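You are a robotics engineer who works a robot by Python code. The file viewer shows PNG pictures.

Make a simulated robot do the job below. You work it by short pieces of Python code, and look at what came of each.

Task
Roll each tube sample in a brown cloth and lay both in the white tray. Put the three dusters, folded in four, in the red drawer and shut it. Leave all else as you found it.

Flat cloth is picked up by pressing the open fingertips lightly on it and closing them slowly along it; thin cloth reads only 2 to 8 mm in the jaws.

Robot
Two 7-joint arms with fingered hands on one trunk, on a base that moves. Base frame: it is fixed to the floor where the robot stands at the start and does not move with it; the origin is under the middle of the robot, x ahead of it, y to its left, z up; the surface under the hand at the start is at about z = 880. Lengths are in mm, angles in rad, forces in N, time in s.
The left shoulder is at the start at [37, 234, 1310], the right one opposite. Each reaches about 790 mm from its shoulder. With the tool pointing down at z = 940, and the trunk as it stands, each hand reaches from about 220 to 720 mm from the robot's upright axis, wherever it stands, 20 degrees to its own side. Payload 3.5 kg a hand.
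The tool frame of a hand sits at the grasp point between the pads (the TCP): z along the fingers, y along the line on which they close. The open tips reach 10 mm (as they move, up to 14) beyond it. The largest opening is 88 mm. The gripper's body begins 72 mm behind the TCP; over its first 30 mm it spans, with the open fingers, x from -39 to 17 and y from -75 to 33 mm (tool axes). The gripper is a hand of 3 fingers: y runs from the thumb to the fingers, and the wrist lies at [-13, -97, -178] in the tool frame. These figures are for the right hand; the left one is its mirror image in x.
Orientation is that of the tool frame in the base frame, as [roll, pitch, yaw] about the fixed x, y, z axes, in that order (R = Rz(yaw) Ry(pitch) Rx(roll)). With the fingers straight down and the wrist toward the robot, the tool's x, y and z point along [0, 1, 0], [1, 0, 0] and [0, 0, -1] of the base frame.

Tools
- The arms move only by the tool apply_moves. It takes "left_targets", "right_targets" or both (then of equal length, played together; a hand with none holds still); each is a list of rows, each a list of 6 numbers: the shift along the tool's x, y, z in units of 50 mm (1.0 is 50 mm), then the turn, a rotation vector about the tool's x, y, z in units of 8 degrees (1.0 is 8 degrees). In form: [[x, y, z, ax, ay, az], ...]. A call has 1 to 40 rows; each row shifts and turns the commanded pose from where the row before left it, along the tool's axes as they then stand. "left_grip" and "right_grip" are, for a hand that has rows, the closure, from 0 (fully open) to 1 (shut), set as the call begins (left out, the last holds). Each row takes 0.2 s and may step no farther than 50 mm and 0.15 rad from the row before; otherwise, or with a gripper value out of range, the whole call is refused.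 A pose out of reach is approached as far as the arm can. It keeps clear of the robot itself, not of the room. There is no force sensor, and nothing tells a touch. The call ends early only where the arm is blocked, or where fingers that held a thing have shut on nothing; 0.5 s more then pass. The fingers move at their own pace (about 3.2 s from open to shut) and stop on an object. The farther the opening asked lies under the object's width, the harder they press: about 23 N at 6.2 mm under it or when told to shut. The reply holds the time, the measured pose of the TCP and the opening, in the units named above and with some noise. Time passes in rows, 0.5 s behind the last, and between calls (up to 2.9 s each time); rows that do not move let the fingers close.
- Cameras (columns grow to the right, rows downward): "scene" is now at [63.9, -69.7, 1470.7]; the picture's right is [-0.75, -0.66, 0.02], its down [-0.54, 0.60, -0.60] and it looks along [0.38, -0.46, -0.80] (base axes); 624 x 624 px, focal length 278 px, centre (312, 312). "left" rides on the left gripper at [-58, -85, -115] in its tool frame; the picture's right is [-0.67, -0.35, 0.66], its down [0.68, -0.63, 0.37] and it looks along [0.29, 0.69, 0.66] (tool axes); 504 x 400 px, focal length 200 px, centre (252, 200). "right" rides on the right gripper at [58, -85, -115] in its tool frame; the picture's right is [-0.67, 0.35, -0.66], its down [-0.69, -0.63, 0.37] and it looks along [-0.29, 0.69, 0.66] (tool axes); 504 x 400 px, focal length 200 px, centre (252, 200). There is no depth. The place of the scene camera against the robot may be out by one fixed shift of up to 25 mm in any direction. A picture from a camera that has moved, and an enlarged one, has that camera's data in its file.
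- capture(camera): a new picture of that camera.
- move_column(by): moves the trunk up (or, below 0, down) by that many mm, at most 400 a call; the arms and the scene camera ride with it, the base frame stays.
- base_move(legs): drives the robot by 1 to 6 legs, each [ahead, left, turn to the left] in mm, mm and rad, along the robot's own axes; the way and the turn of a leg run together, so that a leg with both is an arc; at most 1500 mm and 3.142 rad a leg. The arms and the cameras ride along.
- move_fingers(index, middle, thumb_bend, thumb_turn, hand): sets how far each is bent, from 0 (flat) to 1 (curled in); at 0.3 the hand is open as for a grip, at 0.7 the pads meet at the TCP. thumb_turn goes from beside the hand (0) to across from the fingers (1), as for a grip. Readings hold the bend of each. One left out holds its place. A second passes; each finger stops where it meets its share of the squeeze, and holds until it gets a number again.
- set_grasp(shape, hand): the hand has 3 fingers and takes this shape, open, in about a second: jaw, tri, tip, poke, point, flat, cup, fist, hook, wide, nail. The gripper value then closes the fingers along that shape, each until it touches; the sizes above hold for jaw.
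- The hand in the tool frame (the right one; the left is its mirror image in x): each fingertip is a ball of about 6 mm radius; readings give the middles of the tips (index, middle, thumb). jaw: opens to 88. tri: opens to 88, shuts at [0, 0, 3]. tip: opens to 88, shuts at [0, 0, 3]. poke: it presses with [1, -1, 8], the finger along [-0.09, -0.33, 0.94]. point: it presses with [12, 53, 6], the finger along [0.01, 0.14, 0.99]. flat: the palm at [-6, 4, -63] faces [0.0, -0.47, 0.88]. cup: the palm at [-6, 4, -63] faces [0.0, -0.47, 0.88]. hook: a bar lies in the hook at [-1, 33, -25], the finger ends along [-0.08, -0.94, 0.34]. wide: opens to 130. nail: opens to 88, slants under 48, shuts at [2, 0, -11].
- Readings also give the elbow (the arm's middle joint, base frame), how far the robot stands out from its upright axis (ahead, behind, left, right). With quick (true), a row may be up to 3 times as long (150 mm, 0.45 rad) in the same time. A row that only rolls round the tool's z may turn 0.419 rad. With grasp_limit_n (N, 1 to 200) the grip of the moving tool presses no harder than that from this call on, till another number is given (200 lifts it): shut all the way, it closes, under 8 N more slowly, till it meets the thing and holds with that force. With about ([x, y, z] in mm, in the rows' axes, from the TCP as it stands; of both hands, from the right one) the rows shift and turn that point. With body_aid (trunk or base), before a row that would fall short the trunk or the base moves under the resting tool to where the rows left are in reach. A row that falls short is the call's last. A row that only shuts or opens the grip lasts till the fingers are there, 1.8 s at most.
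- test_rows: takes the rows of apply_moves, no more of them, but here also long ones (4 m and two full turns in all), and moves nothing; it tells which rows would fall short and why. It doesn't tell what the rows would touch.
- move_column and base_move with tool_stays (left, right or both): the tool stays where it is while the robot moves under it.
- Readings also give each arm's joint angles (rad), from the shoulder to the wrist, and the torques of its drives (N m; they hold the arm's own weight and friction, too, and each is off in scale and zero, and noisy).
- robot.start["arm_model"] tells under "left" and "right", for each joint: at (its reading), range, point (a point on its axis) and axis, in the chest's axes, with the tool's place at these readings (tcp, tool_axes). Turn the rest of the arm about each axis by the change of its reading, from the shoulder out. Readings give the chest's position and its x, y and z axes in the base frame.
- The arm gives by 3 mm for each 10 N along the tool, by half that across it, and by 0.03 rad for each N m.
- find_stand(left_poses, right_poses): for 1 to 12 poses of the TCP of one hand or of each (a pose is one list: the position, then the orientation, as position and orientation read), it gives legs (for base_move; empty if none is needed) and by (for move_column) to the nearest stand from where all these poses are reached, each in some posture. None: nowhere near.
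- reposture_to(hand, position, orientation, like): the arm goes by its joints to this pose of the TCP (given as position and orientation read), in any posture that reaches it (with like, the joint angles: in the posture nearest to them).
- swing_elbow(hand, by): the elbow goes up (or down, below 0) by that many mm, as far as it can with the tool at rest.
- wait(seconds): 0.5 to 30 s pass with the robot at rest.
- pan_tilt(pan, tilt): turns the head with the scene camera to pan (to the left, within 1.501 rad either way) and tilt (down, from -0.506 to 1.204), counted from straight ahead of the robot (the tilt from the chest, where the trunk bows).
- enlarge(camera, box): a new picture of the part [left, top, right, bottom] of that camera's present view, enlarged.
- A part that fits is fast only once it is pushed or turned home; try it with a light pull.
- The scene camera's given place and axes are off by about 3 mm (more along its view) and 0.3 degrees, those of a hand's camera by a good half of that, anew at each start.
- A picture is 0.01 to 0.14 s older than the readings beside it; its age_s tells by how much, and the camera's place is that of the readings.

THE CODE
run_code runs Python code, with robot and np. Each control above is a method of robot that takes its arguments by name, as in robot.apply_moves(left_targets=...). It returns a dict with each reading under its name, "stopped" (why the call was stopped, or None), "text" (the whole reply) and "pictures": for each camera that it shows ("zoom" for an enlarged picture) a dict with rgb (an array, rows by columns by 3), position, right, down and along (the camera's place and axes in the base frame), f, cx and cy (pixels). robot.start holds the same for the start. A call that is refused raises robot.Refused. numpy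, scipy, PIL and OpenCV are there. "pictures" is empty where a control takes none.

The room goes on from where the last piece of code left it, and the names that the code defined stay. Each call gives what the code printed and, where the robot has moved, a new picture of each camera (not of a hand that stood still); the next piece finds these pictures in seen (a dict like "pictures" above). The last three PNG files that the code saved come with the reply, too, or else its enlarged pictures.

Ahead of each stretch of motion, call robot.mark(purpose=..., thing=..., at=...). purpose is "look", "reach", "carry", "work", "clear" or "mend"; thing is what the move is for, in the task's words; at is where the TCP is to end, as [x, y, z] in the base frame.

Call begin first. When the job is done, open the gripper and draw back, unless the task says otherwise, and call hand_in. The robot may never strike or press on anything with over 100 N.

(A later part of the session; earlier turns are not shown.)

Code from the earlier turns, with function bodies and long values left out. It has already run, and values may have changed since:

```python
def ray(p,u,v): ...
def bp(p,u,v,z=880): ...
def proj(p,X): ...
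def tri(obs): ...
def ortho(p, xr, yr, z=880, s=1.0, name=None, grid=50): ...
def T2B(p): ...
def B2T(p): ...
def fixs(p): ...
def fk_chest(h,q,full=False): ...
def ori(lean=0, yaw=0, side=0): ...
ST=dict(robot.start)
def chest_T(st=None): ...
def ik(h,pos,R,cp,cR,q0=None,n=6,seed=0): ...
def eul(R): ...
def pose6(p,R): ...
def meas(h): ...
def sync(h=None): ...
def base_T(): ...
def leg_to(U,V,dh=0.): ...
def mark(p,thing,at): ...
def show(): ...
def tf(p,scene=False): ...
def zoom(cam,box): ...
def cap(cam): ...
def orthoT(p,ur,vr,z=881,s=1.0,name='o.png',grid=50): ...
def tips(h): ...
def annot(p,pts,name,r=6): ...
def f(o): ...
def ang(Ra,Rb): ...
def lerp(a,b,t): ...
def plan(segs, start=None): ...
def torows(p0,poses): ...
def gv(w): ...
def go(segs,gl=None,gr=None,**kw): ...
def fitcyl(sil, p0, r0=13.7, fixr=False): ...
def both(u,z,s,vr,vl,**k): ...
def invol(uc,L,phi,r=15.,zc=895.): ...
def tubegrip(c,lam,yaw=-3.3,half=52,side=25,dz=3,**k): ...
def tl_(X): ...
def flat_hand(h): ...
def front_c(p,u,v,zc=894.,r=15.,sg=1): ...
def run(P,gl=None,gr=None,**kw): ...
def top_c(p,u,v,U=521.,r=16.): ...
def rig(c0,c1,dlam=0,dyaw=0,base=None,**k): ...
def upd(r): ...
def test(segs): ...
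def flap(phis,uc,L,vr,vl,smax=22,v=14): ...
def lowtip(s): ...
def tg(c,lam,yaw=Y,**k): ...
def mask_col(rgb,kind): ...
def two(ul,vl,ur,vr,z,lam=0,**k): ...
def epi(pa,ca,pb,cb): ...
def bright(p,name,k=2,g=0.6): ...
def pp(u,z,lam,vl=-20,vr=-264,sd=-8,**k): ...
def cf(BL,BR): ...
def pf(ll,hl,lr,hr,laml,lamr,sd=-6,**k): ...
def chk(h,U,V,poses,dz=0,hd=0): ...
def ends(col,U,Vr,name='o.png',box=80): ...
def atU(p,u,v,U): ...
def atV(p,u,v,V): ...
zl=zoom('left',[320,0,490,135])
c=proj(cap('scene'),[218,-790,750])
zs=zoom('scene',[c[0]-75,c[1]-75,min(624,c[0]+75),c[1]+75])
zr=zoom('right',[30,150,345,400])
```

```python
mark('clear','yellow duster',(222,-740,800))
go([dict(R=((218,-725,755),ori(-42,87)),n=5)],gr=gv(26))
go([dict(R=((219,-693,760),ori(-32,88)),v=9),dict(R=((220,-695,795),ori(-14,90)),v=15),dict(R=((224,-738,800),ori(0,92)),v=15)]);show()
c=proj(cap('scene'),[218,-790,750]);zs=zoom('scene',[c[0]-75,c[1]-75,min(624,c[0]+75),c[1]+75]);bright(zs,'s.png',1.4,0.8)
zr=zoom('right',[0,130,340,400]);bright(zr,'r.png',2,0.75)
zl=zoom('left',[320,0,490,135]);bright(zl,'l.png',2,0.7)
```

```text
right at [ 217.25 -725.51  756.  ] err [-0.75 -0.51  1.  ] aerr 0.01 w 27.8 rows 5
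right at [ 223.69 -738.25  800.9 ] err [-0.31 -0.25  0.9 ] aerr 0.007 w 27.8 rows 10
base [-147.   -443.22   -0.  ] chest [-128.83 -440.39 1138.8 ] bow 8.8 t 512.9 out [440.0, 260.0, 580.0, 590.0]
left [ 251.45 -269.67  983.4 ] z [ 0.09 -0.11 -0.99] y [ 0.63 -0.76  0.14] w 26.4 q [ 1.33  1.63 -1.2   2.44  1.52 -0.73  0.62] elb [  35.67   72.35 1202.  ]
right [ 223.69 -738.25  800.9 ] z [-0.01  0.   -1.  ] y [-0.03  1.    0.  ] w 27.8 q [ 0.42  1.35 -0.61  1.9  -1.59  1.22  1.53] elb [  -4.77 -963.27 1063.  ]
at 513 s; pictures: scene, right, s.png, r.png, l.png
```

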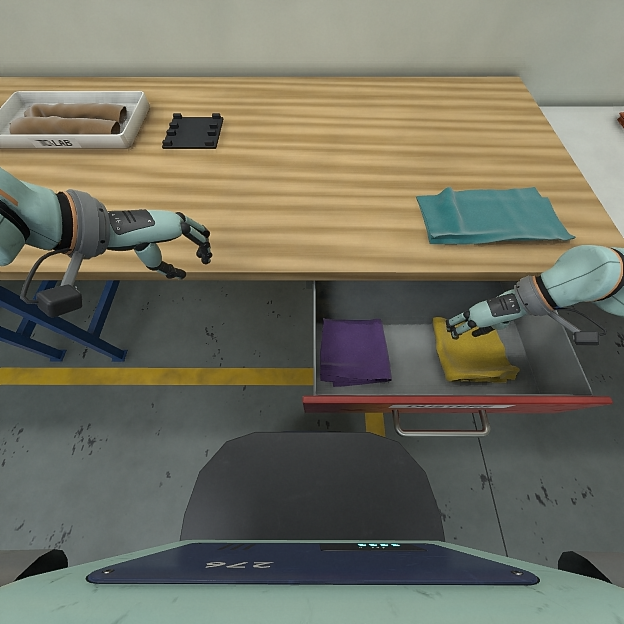

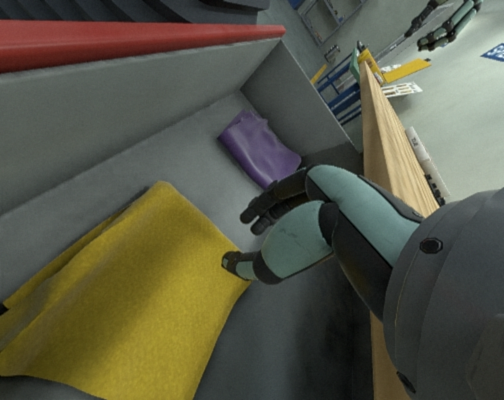

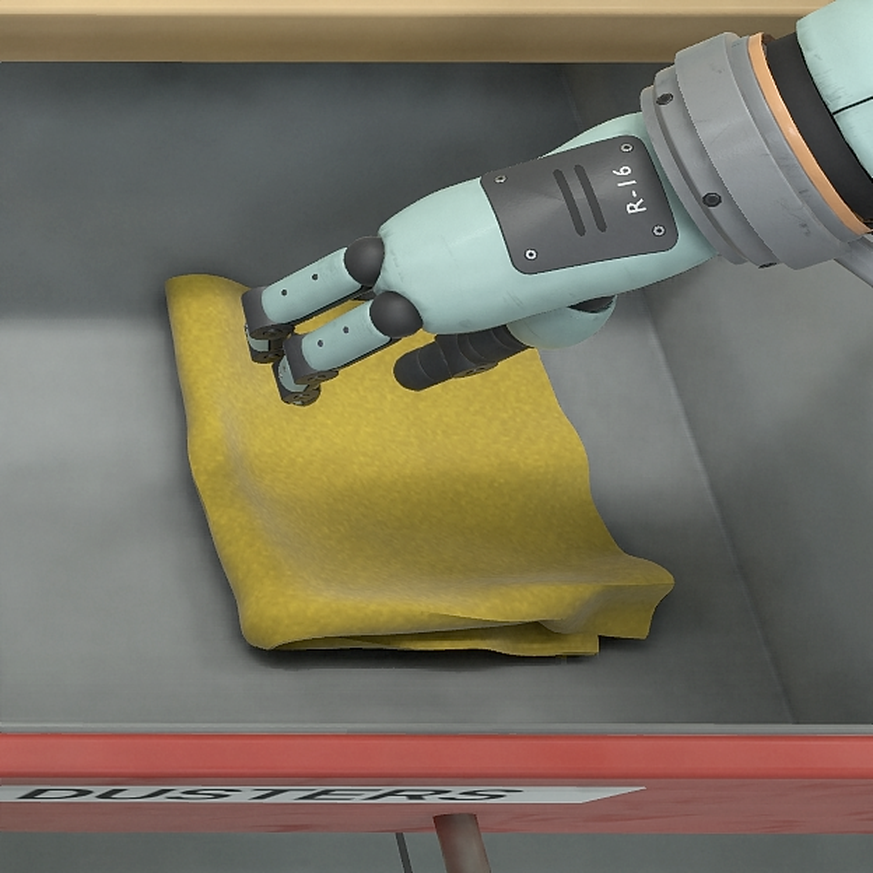

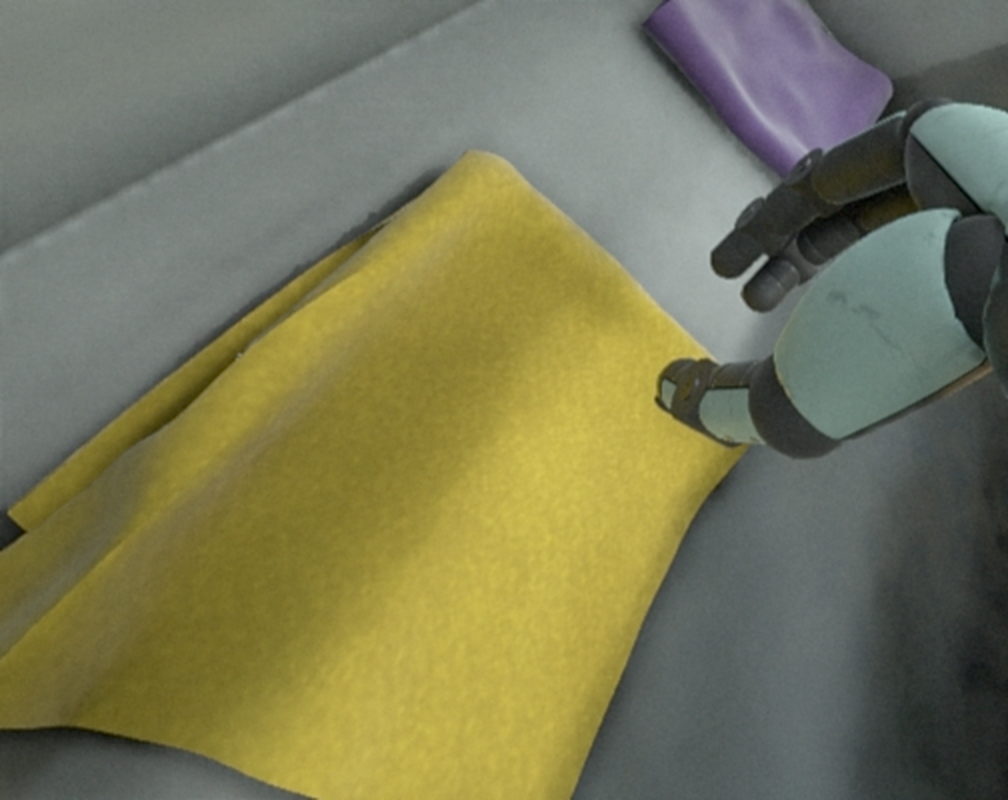

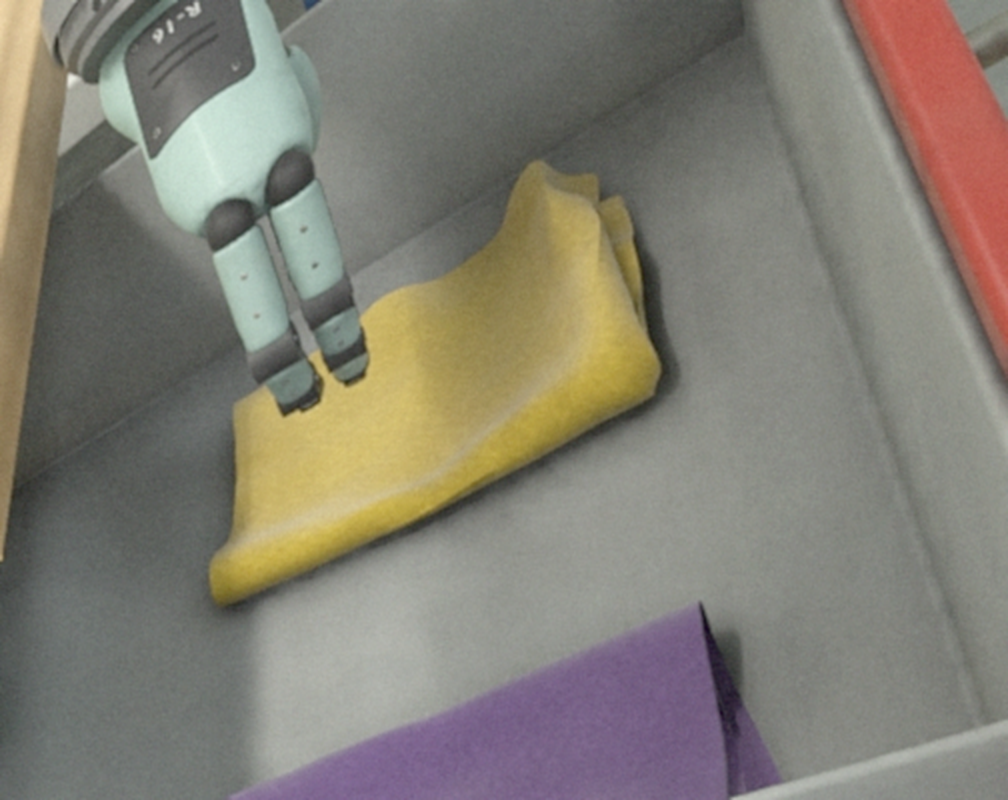

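```python
print([bp(zs,u/1.4,v/1.4,z).round() for u,v,z in[(648,638,733),(674,583,752),(590,470,738),(168,290,745),(242,635,745)]])
mark('work','yellow duster',(220,-775,741))
RS=ori(0,90)
go([dict(R=((220,-745,756),RS),v=16),dict(R=((220,-745,744),RS),v=6),dict(R=((220,-745,740.3),RS),v=2)])
go([dict(R=((220,-775,740.3),RS),v=7)])
c=proj(cap('scene'),[218,-800,750]);zs=zoom('scene',[c[0]-75,c[1]-75,min(624,c[0]+75),c[1]+75]);bright(zs,'s.png',1.4,0.8)
zl=zoom('left',[320,0,490,135]);bright(zl,'l.png',2,0.7)
```

```text
[array([ 150., -854.,  733.]), array([ 164., -856.,  752.]), array([ 210., -850.,  738.]), array([ 279., -706.,  745.]), array([ 148., -706.,  745.])]
right at [ 219.46 -744.88  741.5 ] err [-0.54  0.12  1.2 ] aerr 0.003 w 27.8 rows 7
right at [ 219.44 -774.73  742.  ] err [-0.56  0.27  1.7 ] aerr 0.005 w 25.8 rows 5
at 516 s; pictures: scene, right, s.png, l.png
```

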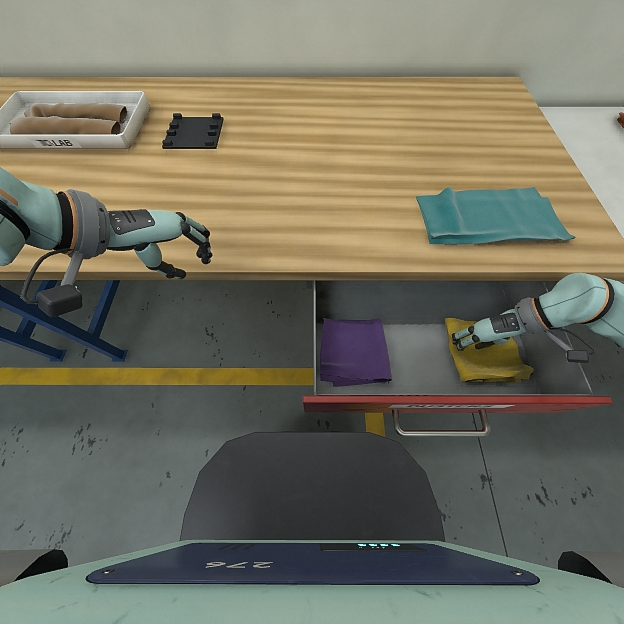

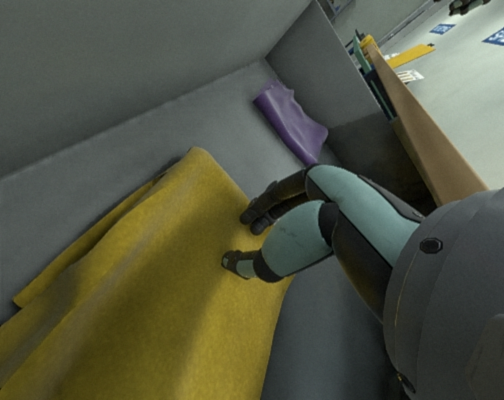

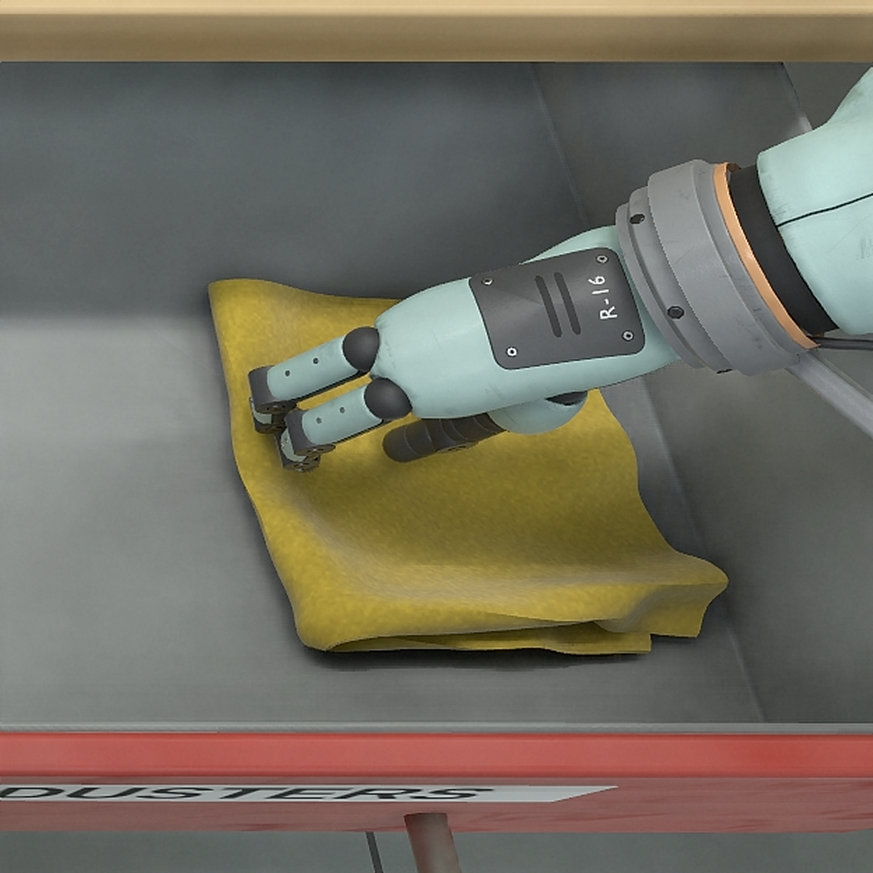

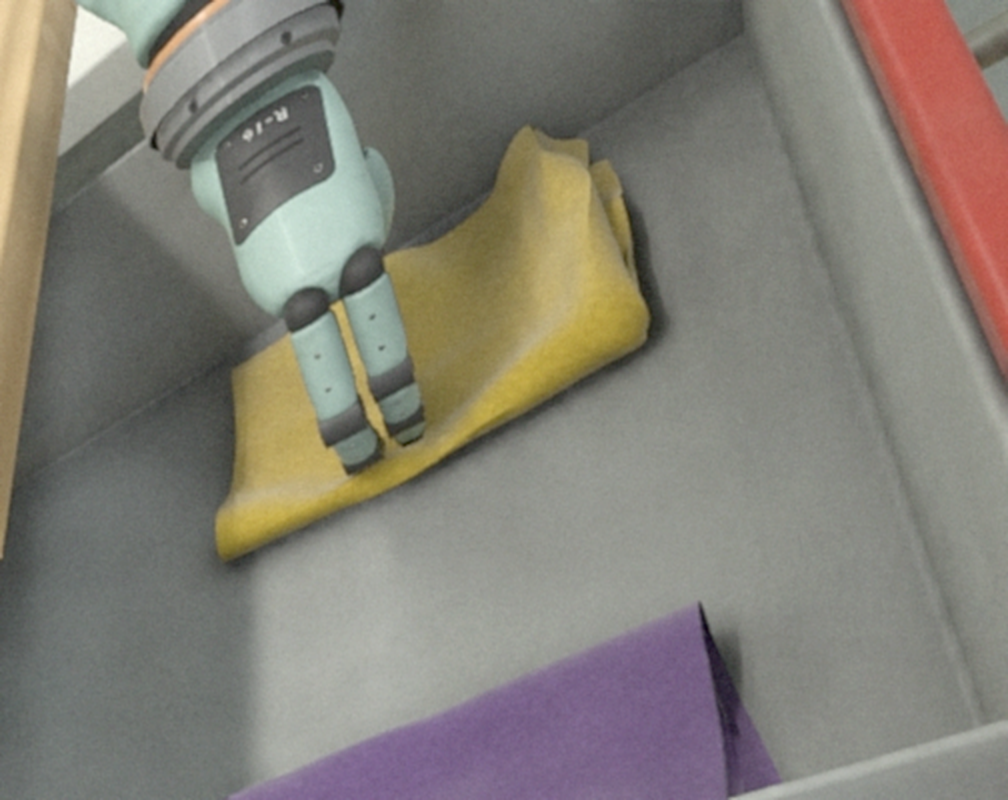

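```python
zs=ends('teal',455,(-980,-630),box=100)
test([dict(R=((220,-770,900),RS)),dict(R=((350,-790,950),RS)),dict(R=((452,-803,915),RS)),dict(R=((452,-803,889),RS)),dict(R=((440,-803,1040),RS)),dict(R=((218,-745,1030),RS)),dict(R=((218,-745,870),ori(-8,85))),dict(R=((218,-620,755),ori(-40,85)))])
```

```text
['every row is in reach']
at 516 s; pictures: scene, o.png
```

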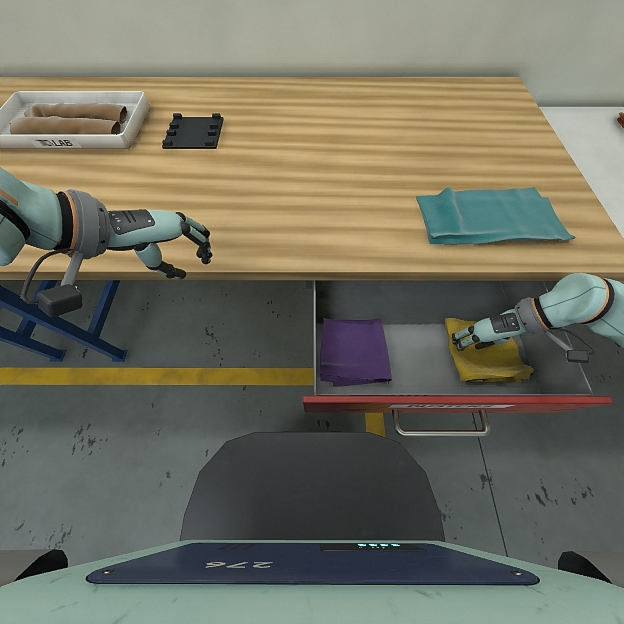

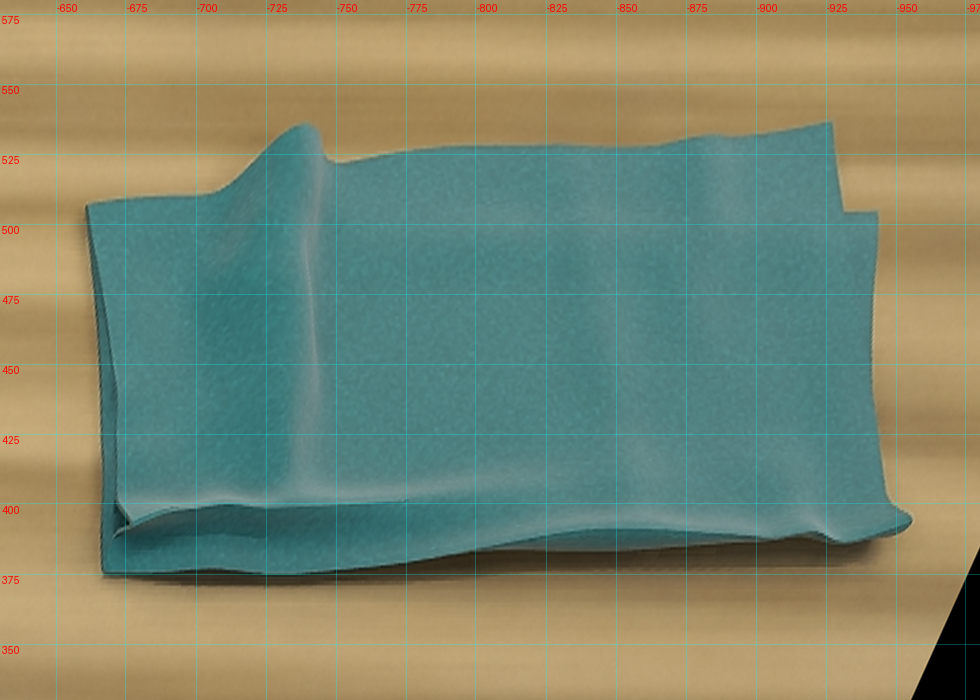

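```python
mark('clear','yellow duster',(222,-778,900))
go([dict(R=((220,-780,740.5),RS),v=7),dict(R=((220,-778,785),RS),v=22),dict(R=((224,-778,890),RS),v=38)])
mark('reach','teal duster',(448,-799,890))
RT=ori(0.3,91)
go([dict(R=((290,-785,935),RS),v=38),dict(R=((420,-797,935),RT),v=38),dict(R=((448,-800,910),RT),v=18),dict(R=((448,-800,896),RT),v=8),dict(R=((448,-800,889),RT),v=3.6)],gr=gv(46));show();print(tips('right'))
```

```text
right at [ 223.97 -777.93  889.7 ] err [-0.03  0.07 -0.3 ] aerr 0.009 w 24.1 rows 7
right at [ 448.91 -799.15  891.3 ] err [0.91 0.85 2.3 ] aerr 0.003 w 45.5 rows 14
base [-146.97 -443.31   -0.  ] chest [-129.07 -439.73 1138.9 ] bow 8.8 t 521.3 out [670.0, 260.0, 580.0, 510.0]
left [ 250.92 -269.12  983.4 ] z [ 0.09 -0.11 -0.99] y [ 0.63 -0.76  0.14] w 26.4 q [ 1.33  1.63 -1.2   2.44  1.52 -0.73  0.62] elb [  35.31   73.28 1203.  ]
right [ 448.91 -799.15  891.3 ] z [-0.  0. -1.] y [-0.02  1.    0.  ] w 45.5 q [ 1.3   0.9  -0.95  0.55 -1.75  1.94  0.79] elb [ 182.14 -835.71 1099.  ]
[[ 443.53 -771.13  888.52]
 [ 457.52 -770.39  888.18]
 [ 449.33 -830.24  888.59]]
at 521 s; pictures: scene, right
```

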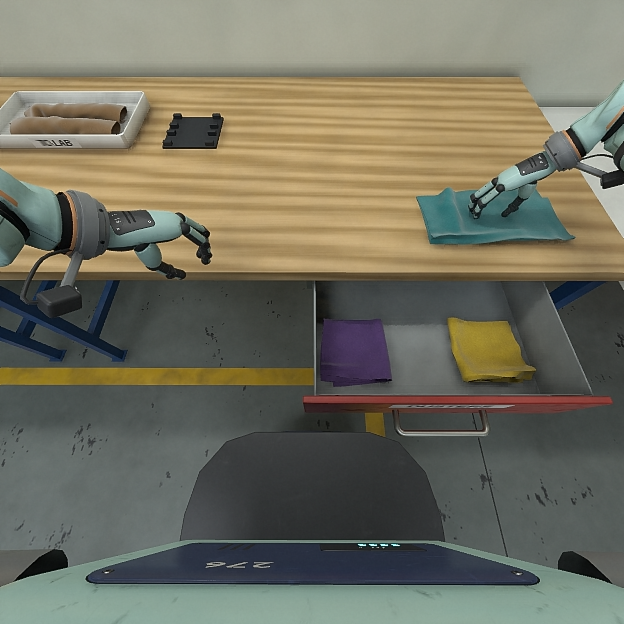

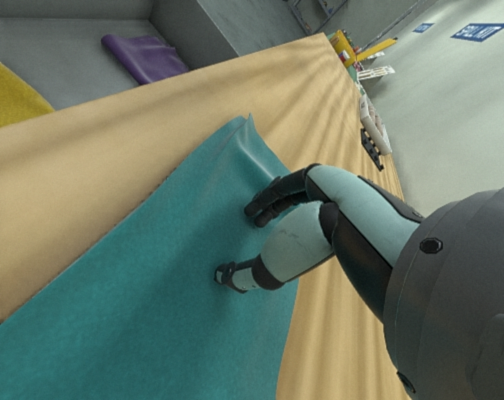

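```python
mark('work','teal duster',(448,-800,891))
go([dict(R=((448,-800,888.7),RT),n=7),dict(R=((448,-800,889.5),RT),n=3)],gr=1.0,grasp_limit_n=200);print(ST['right_fingertips'])
zs=ends('teal',455,(-980,-630),box=100)
```

```text
right at [ 448.99 -799.66  891.6 ] err [0.99 0.34 2.1 ] aerr 0.008 w 0.0 rows 10
[[5.4, 0.4, 3.3], [-7.5, 2.2, 2.6], [-0.2, -11.9, 1.9]]
at 526 s; pictures: scene, right, o.png
```

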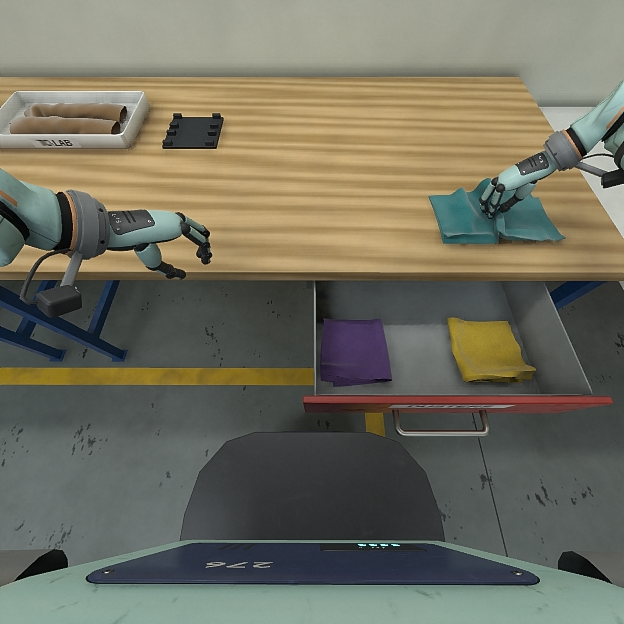

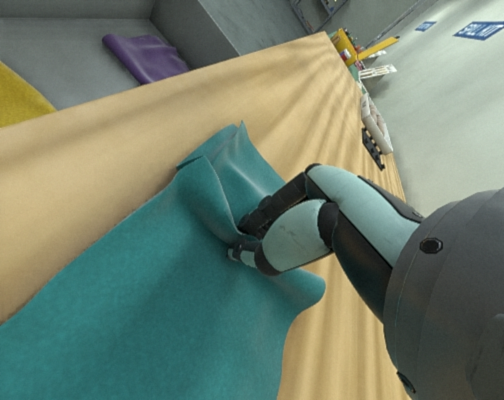

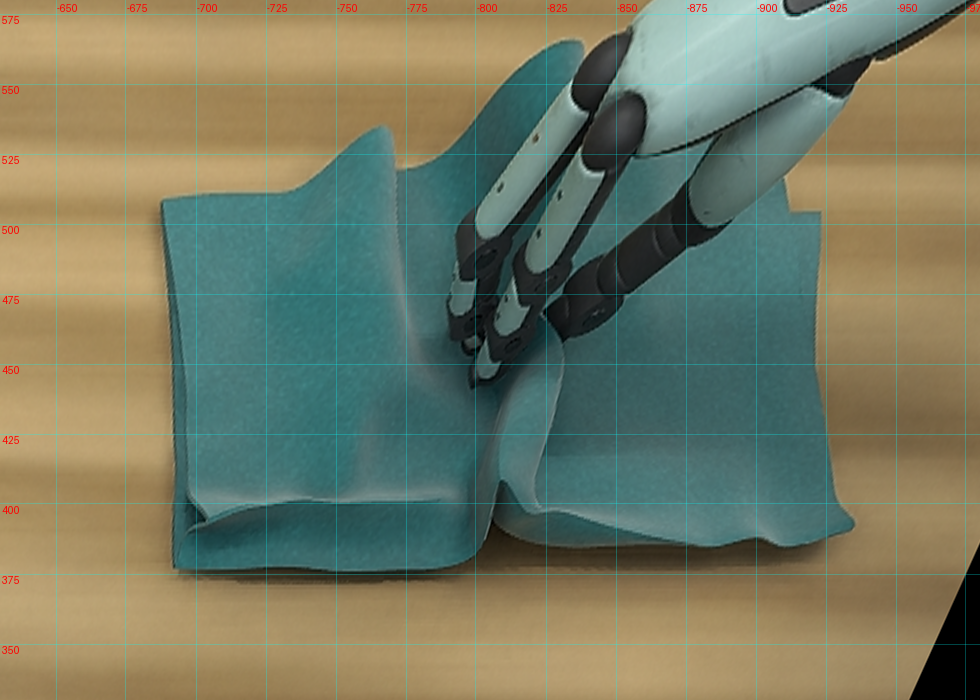

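```python
go([dict(R=((448,-800,915),RT),v=9),dict(R=((440,-798,1000),RT),v=17),dict(R=((405,-790,1045),RT),v=20)]);print(ST['right_fingertips'])
mark('carry','teal duster',(218,-620,755))
go([dict(R=((225,-745,1040),ori(0,88)),v=28),dict(R=((215,-735,930),ori(-6,86)),v=20)]);show();print(ST['right_fingertips'])
c=proj(cap('scene'),[215,-730,860]);zs=zoom('scene',[c[0]-80,c[1]-80,min(624,c[0]+80),c[1]+80]);bright(zs,'s.png',1.4,0.8)
c=proj(cap('left'),[215,-730,860]);print(c);zl=zoom('left',[c[0]-85,0,c[0]+85,135]);bright(zl,'l.png',2,0.7)
```

```text
right at [ 405.86 -789.7  1045.3 ] err [0.86 0.3  0.3 ] aerr 0.007 w 0.0 rows 12
[[5.4, 0.4, 3.3], [-10.7, 1.2, 2.5], [0.2, -11.2, 2.6]]
right at [ 215.21 -734.51  930.6 ] err [0.21 0.49 0.6 ] aerr 0.013 w 0.0 rows 13
base [-147.   -443.22   -0.  ] chest [-128.94 -440.64 1138.7 ] bow 8.8 t 531.5 out [440.0, 260.0, 580.0, 600.0]
left [ 251.43 -269.89  983.5 ] z [ 0.09 -0.11 -0.99] y [ 0.63 -0.76  0.14] w 26.4 q [ 1.33  1.63 -1.2   2.44  1.52 -0.73  0.62] elb [  35.67   72.35 1202.  ]
right [ 215.21 -734.51  930.6 ] z [-0.02 -0.11 -0.99] y [ 0.07  0.99 -0.11] w 0.0 q [ 0.59  1.67 -0.54  2.15 -1.45  1.25  1.85] elb [ -12.   -972.43 1166.  ]
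[[5.4, 0.4, 3.3], [-10.7, 1.2, 2.5], [0.2, -11.2, 2.6]]
[368.43  30.01]
at 532 s; pictures: scene, right, s.png, l.png
```

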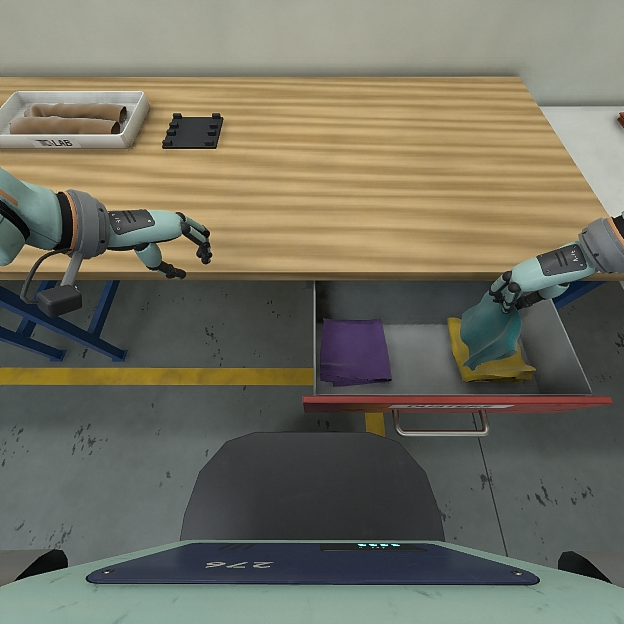

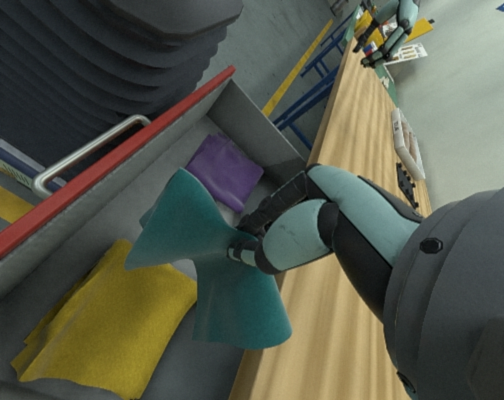

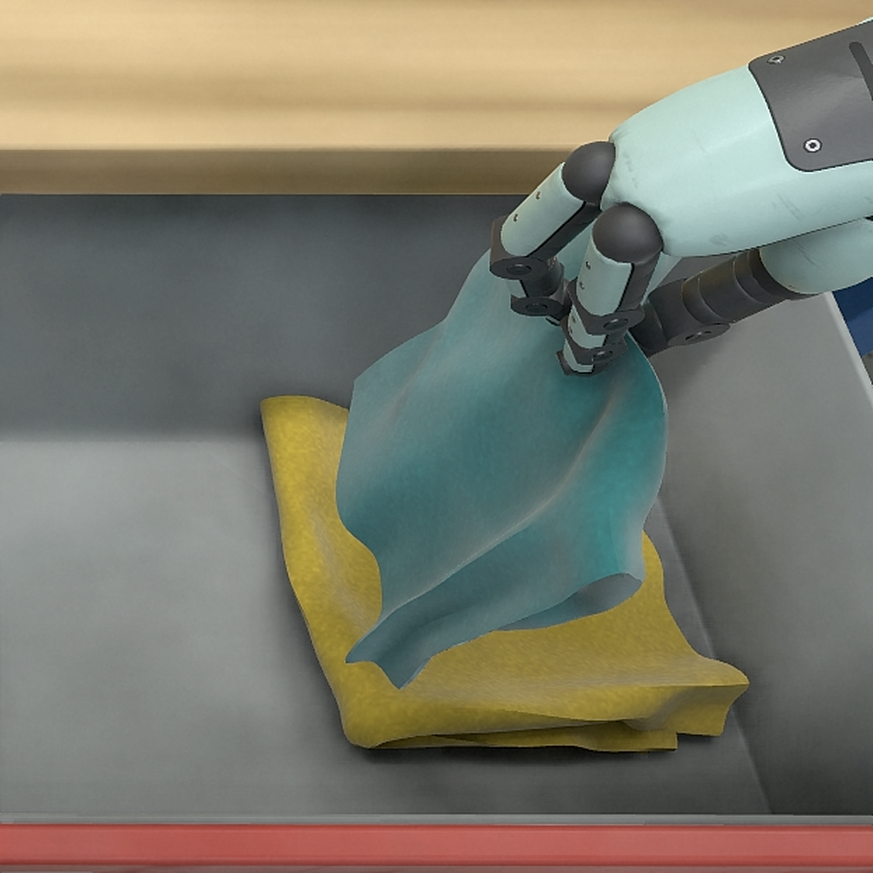

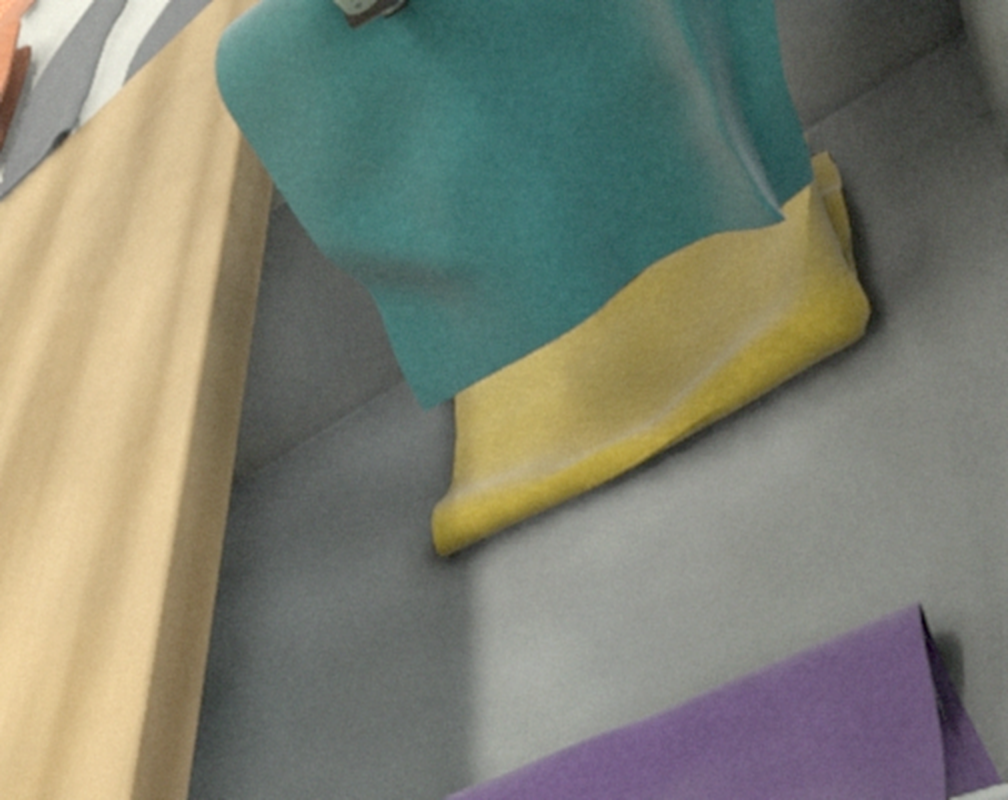

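```python
R_=cap('right');zr=zoom('right',[80,150,330,348]);bright(zr,'r.png',2,0.7)
print('far',tri([(zs,356/1.4,380/1.4),(zl,425/2,409/2)]),'near',tri([(zs,402/1.4,688/1.4),(zl,812/2,182/2)]),'near2',tri([(zs,346/1.4,660/1.4),(zl,783/2,220/2)]),'mid',tri([(zs,345/1.4,525/1.4),(zl,645/2,272/2)]))
print('yellow crest',bp(zs,262/1.4,405/1.4,742),bp(zs,345/1.4,738/1.4,742))
```

```text
far (array([ 267.19, -749.06,  793.95]), array([0.68, 0.68])) near (array([ 148.21, -730.9 ,  802.47]), array([0.76, 0.76])) near2 (array([ 156.19, -711.79,  807.35]), array([0.9, 0.9])) mid (array([ 194.77, -715.32,  817.19]), array([6.17, 6.17]))
yellow crest [ 282.25 -739.72  742.  ] [ 146.41 -740.67  742.  ]
at 533 s; pictures: r.png
```

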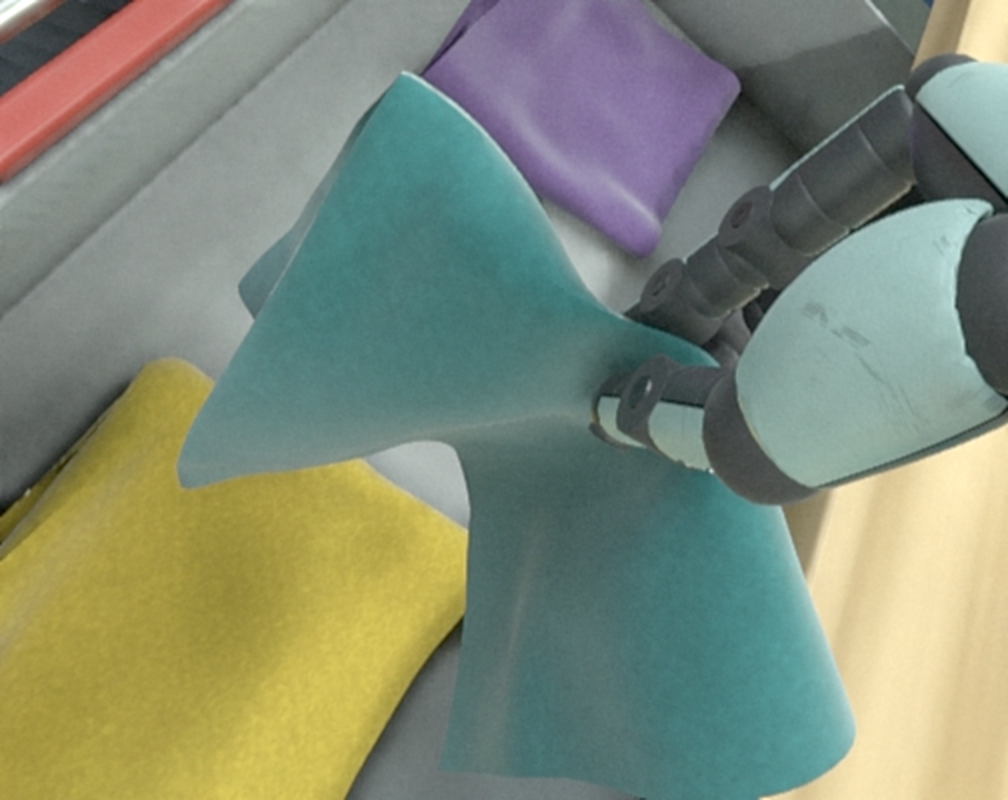

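```python
go([dict(R=((215,-738,876),ori(-10,85)),v=18),dict(R=((215,-712,850),ori(-18,85)),v=12),dict(R=((215,-680,826),ori(-25,85)),v=12),dict(R=((215,-650,795),ori(-32,85)),v=12)]);print(ST['right_fingertips'])
c=proj(cap('scene'),[218,-700,760]);zs=zoom('scene',[c[0]-85,c[1]-85,min(624,c[0]+85),c[1]+85]);bright(zs,'s.png',1.4,0.8)
zr=zoom('right',[30,130,370,400]);bright(zr,'r.png',2,0.7)
```

```text
right at [ 214.6  -650.26  795.4 ] err [-0.4  -0.26  0.4 ] aerr 0.01 w 0.0 rows 16
[[5.4, 0.4, 3.3], [-11.3, 0.7, 2.9], [0.2, -11.2, 2.6]]
at 537 s; pictures: scene, right, s.png, r.png
```

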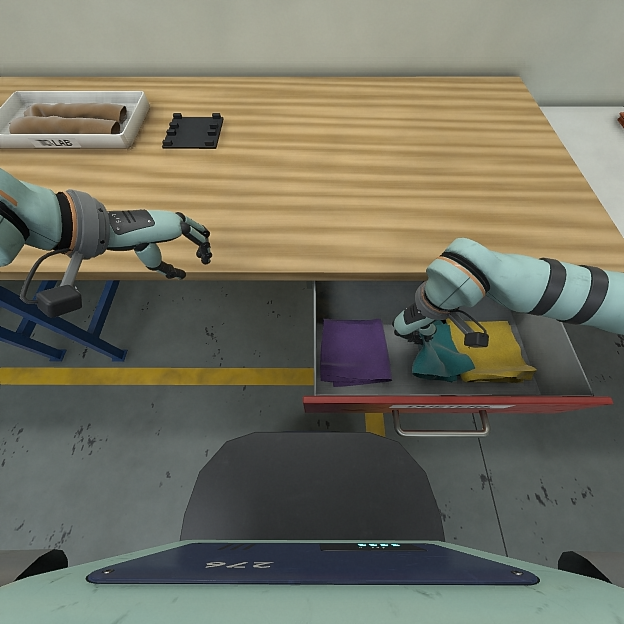

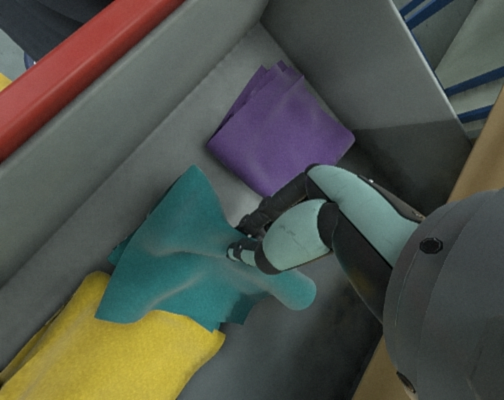

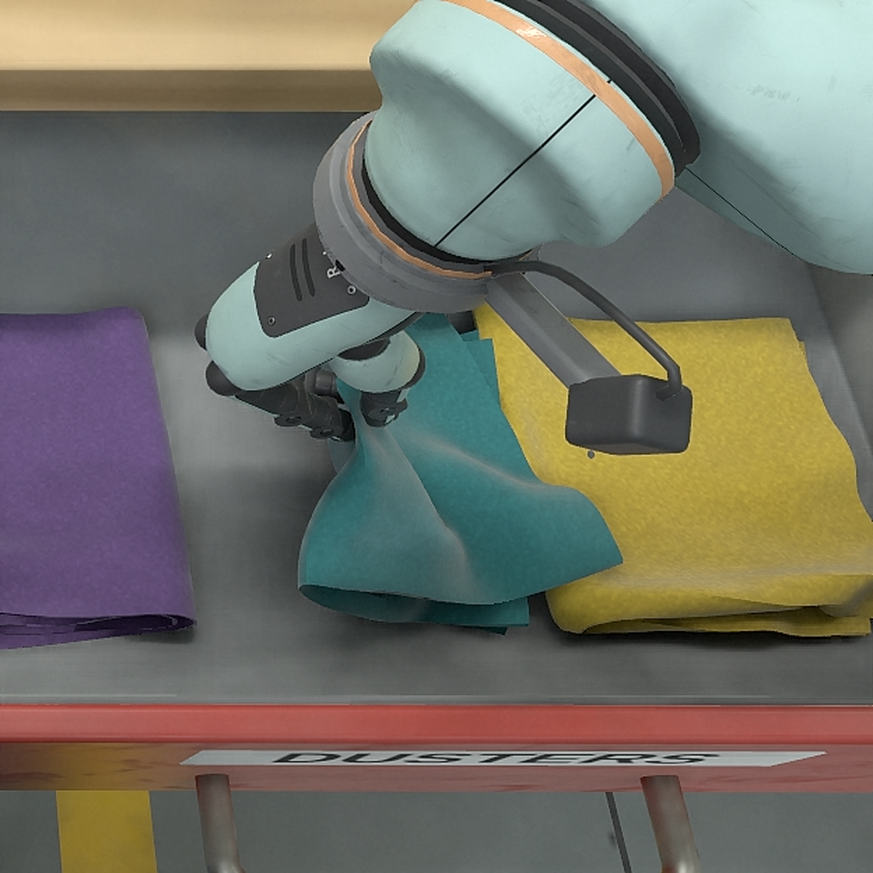

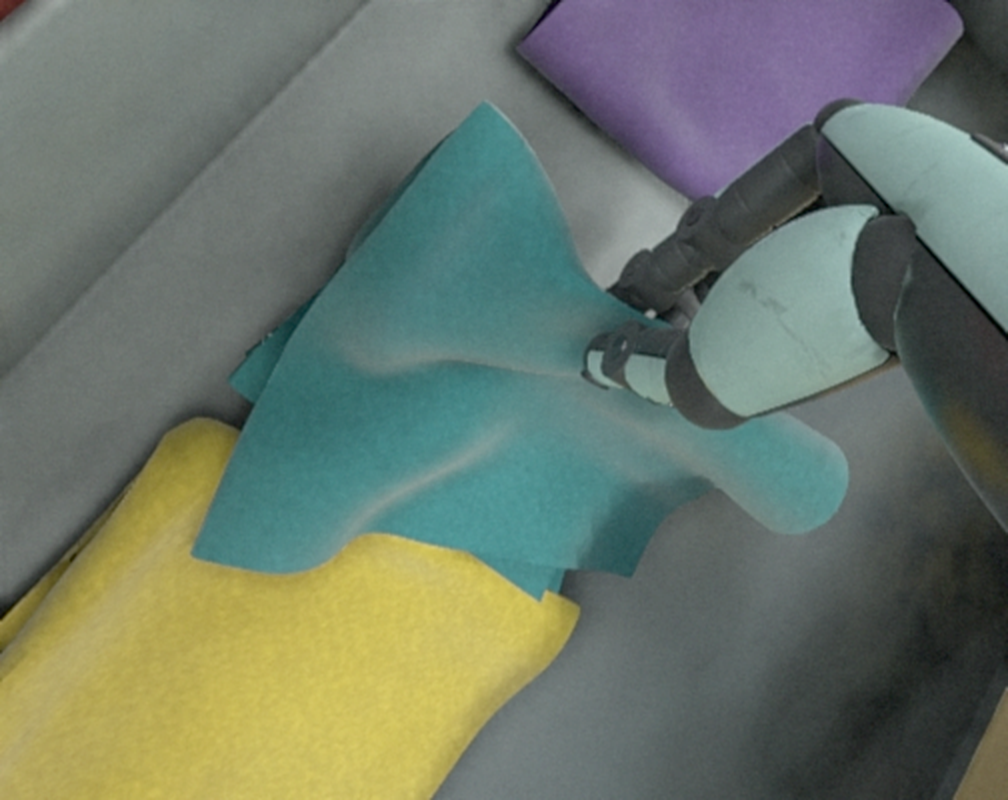

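```python
go([dict(R=((215,-624,770),ori(-36,88)),v=10),dict(R=((215,-615,759),ori(-39,92)),v=6)]);print(ST['right_fingertips'])
c=proj(cap('scene'),[218,-680,760]);zs=zoom('scene',[c[0]-85,c[1]-85,min(624,c[0]+85),c[1]+85]);bright(zs,'s.png',1.4,0.8)
zr=zoom('right',[30,130,370,400]);bright(zr,'r.png',2,0.7)
```

```text
right at [ 214.29 -615.61  758.8 ] err [-0.71 -0.61 -0.2 ] aerr 0.008 w 0.0 rows 7
[[5.4, 0.4, 3.3], [-11.3, 0.7, 2.9], [0.2, -11.2, 2.6]]
at 539 s; pictures: scene, right, s.png, r.png
```

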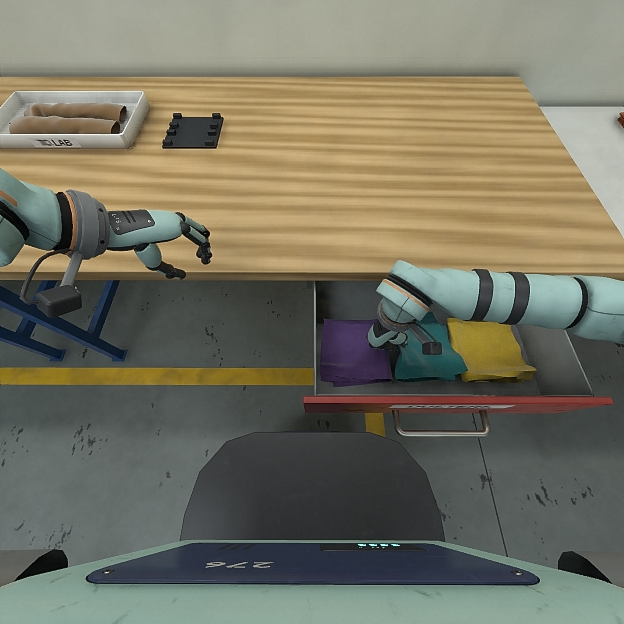

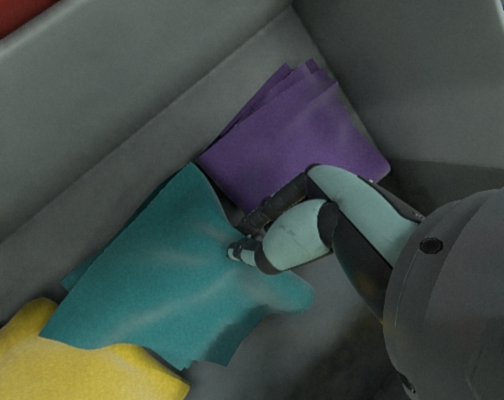

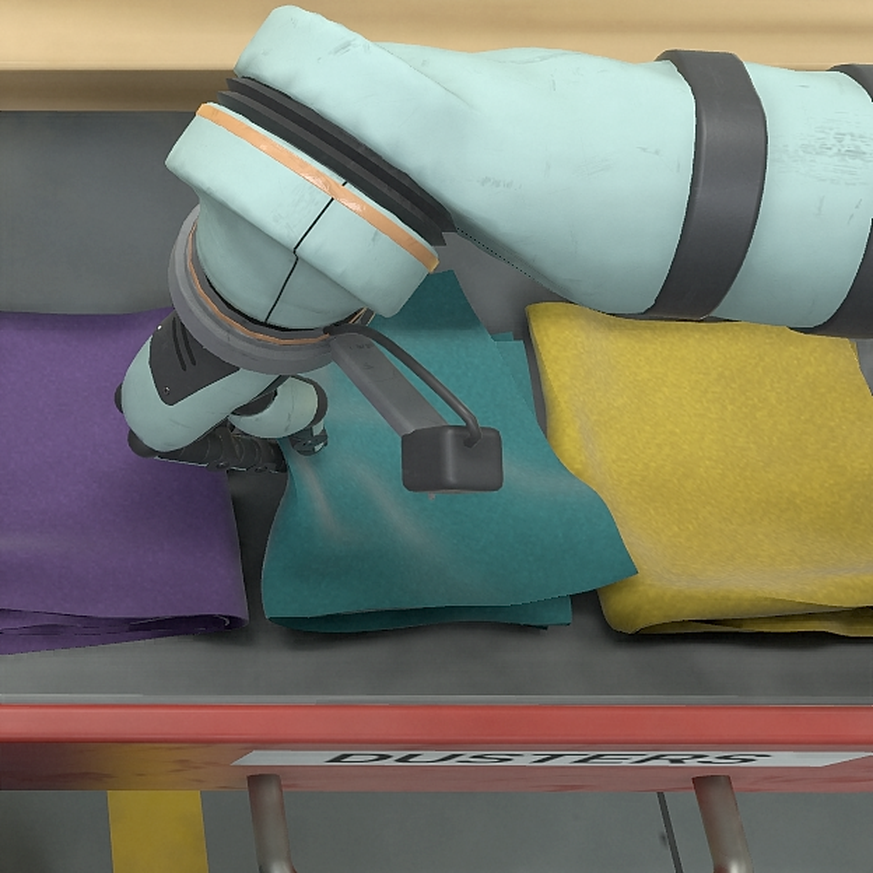

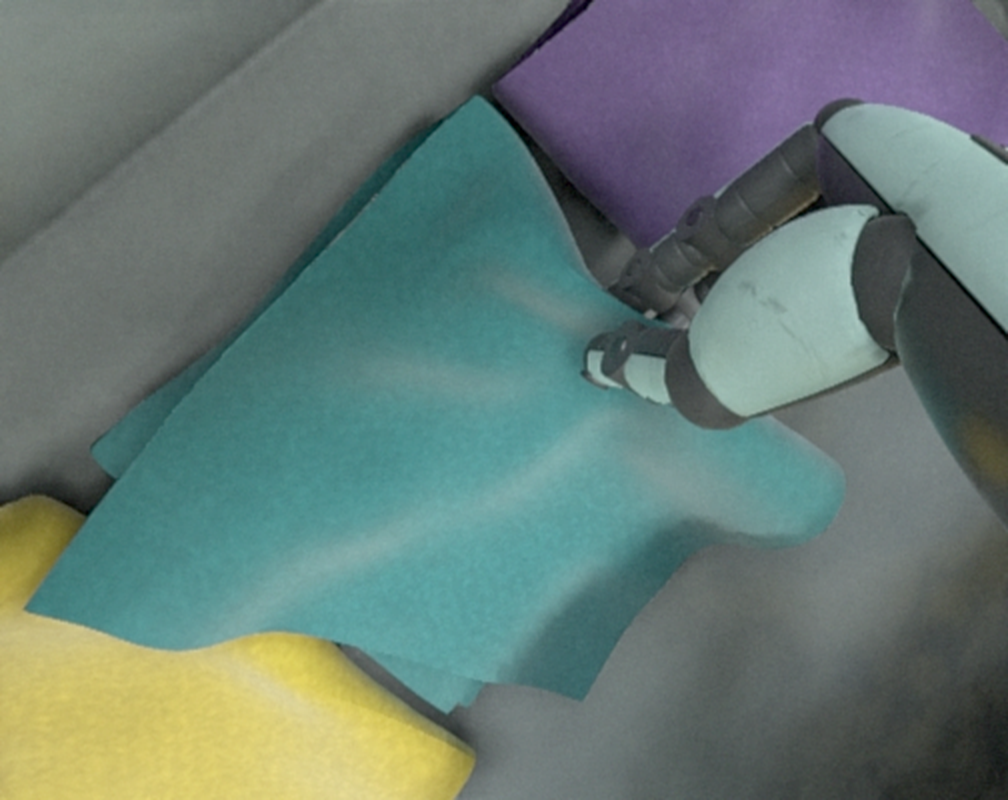

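```python
mark('clear','teal duster',(215,-590,830))
go([dict(R=((215,-614,762),ori(-39,95)),n=5)],gr=gv(25))
go([dict(R=((214,-590,778),ori(-32,94)),v=9),dict(R=((214,-582,805),ori(-20,92)),v=14),dict(R=((214,-625,835),ori(-2,90)),v=20)]);show()
c=proj(cap('scene'),[218,-670,750]);zs=zoom('scene',[c[0]-115,c[1]-115,min(624,c[0]+115),c[1]+115]);bright(zs,'s.png',1.8,0.8)
zr=zoom('right',[0,100,378,400]);bright(zr,'r.png',2,0.7)
zl=zoom('left',[320,20,490,155]);bright(zl,'l.png',2,0.7)
```

```text
right at [ 214.23 -614.03  762.2 ] err [-0.77 -0.03  0.2 ] aerr 0.009 w 26.4 rows 5
right at [ 213.94 -625.69  834.9 ] err [-0.06 -0.69 -0.1 ] aerr 0.009 w 26.1 rows 10
base [-147.   -443.22   -0.  ] chest [-129.05 -440.36 1138.6 ] bow 8.8 t 543.1 out [440.0, 260.0, 580.0, 570.0]
left [ 251.32 -269.61  983.4 ] z [ 0.09 -0.11 -0.99] y [ 0.63 -0.76  0.14] w 26.4 q [ 1.33  1.63 -1.2   2.44  1.52 -0.73  0.62] elb [  35.31   73.28 1202.  ]
right [ 213.94 -625.69  834.9 ] z [-0.01 -0.04 -1.  ] y [-0.    1.   -0.04] w 26.1 q [ 0.61  1.18 -0.69  2.15 -1.95  1.27  2.09] elb [  42.43 -935.75 1031.  ]
at 543 s; pictures: scene, right, s.png, r.png, l.png
```

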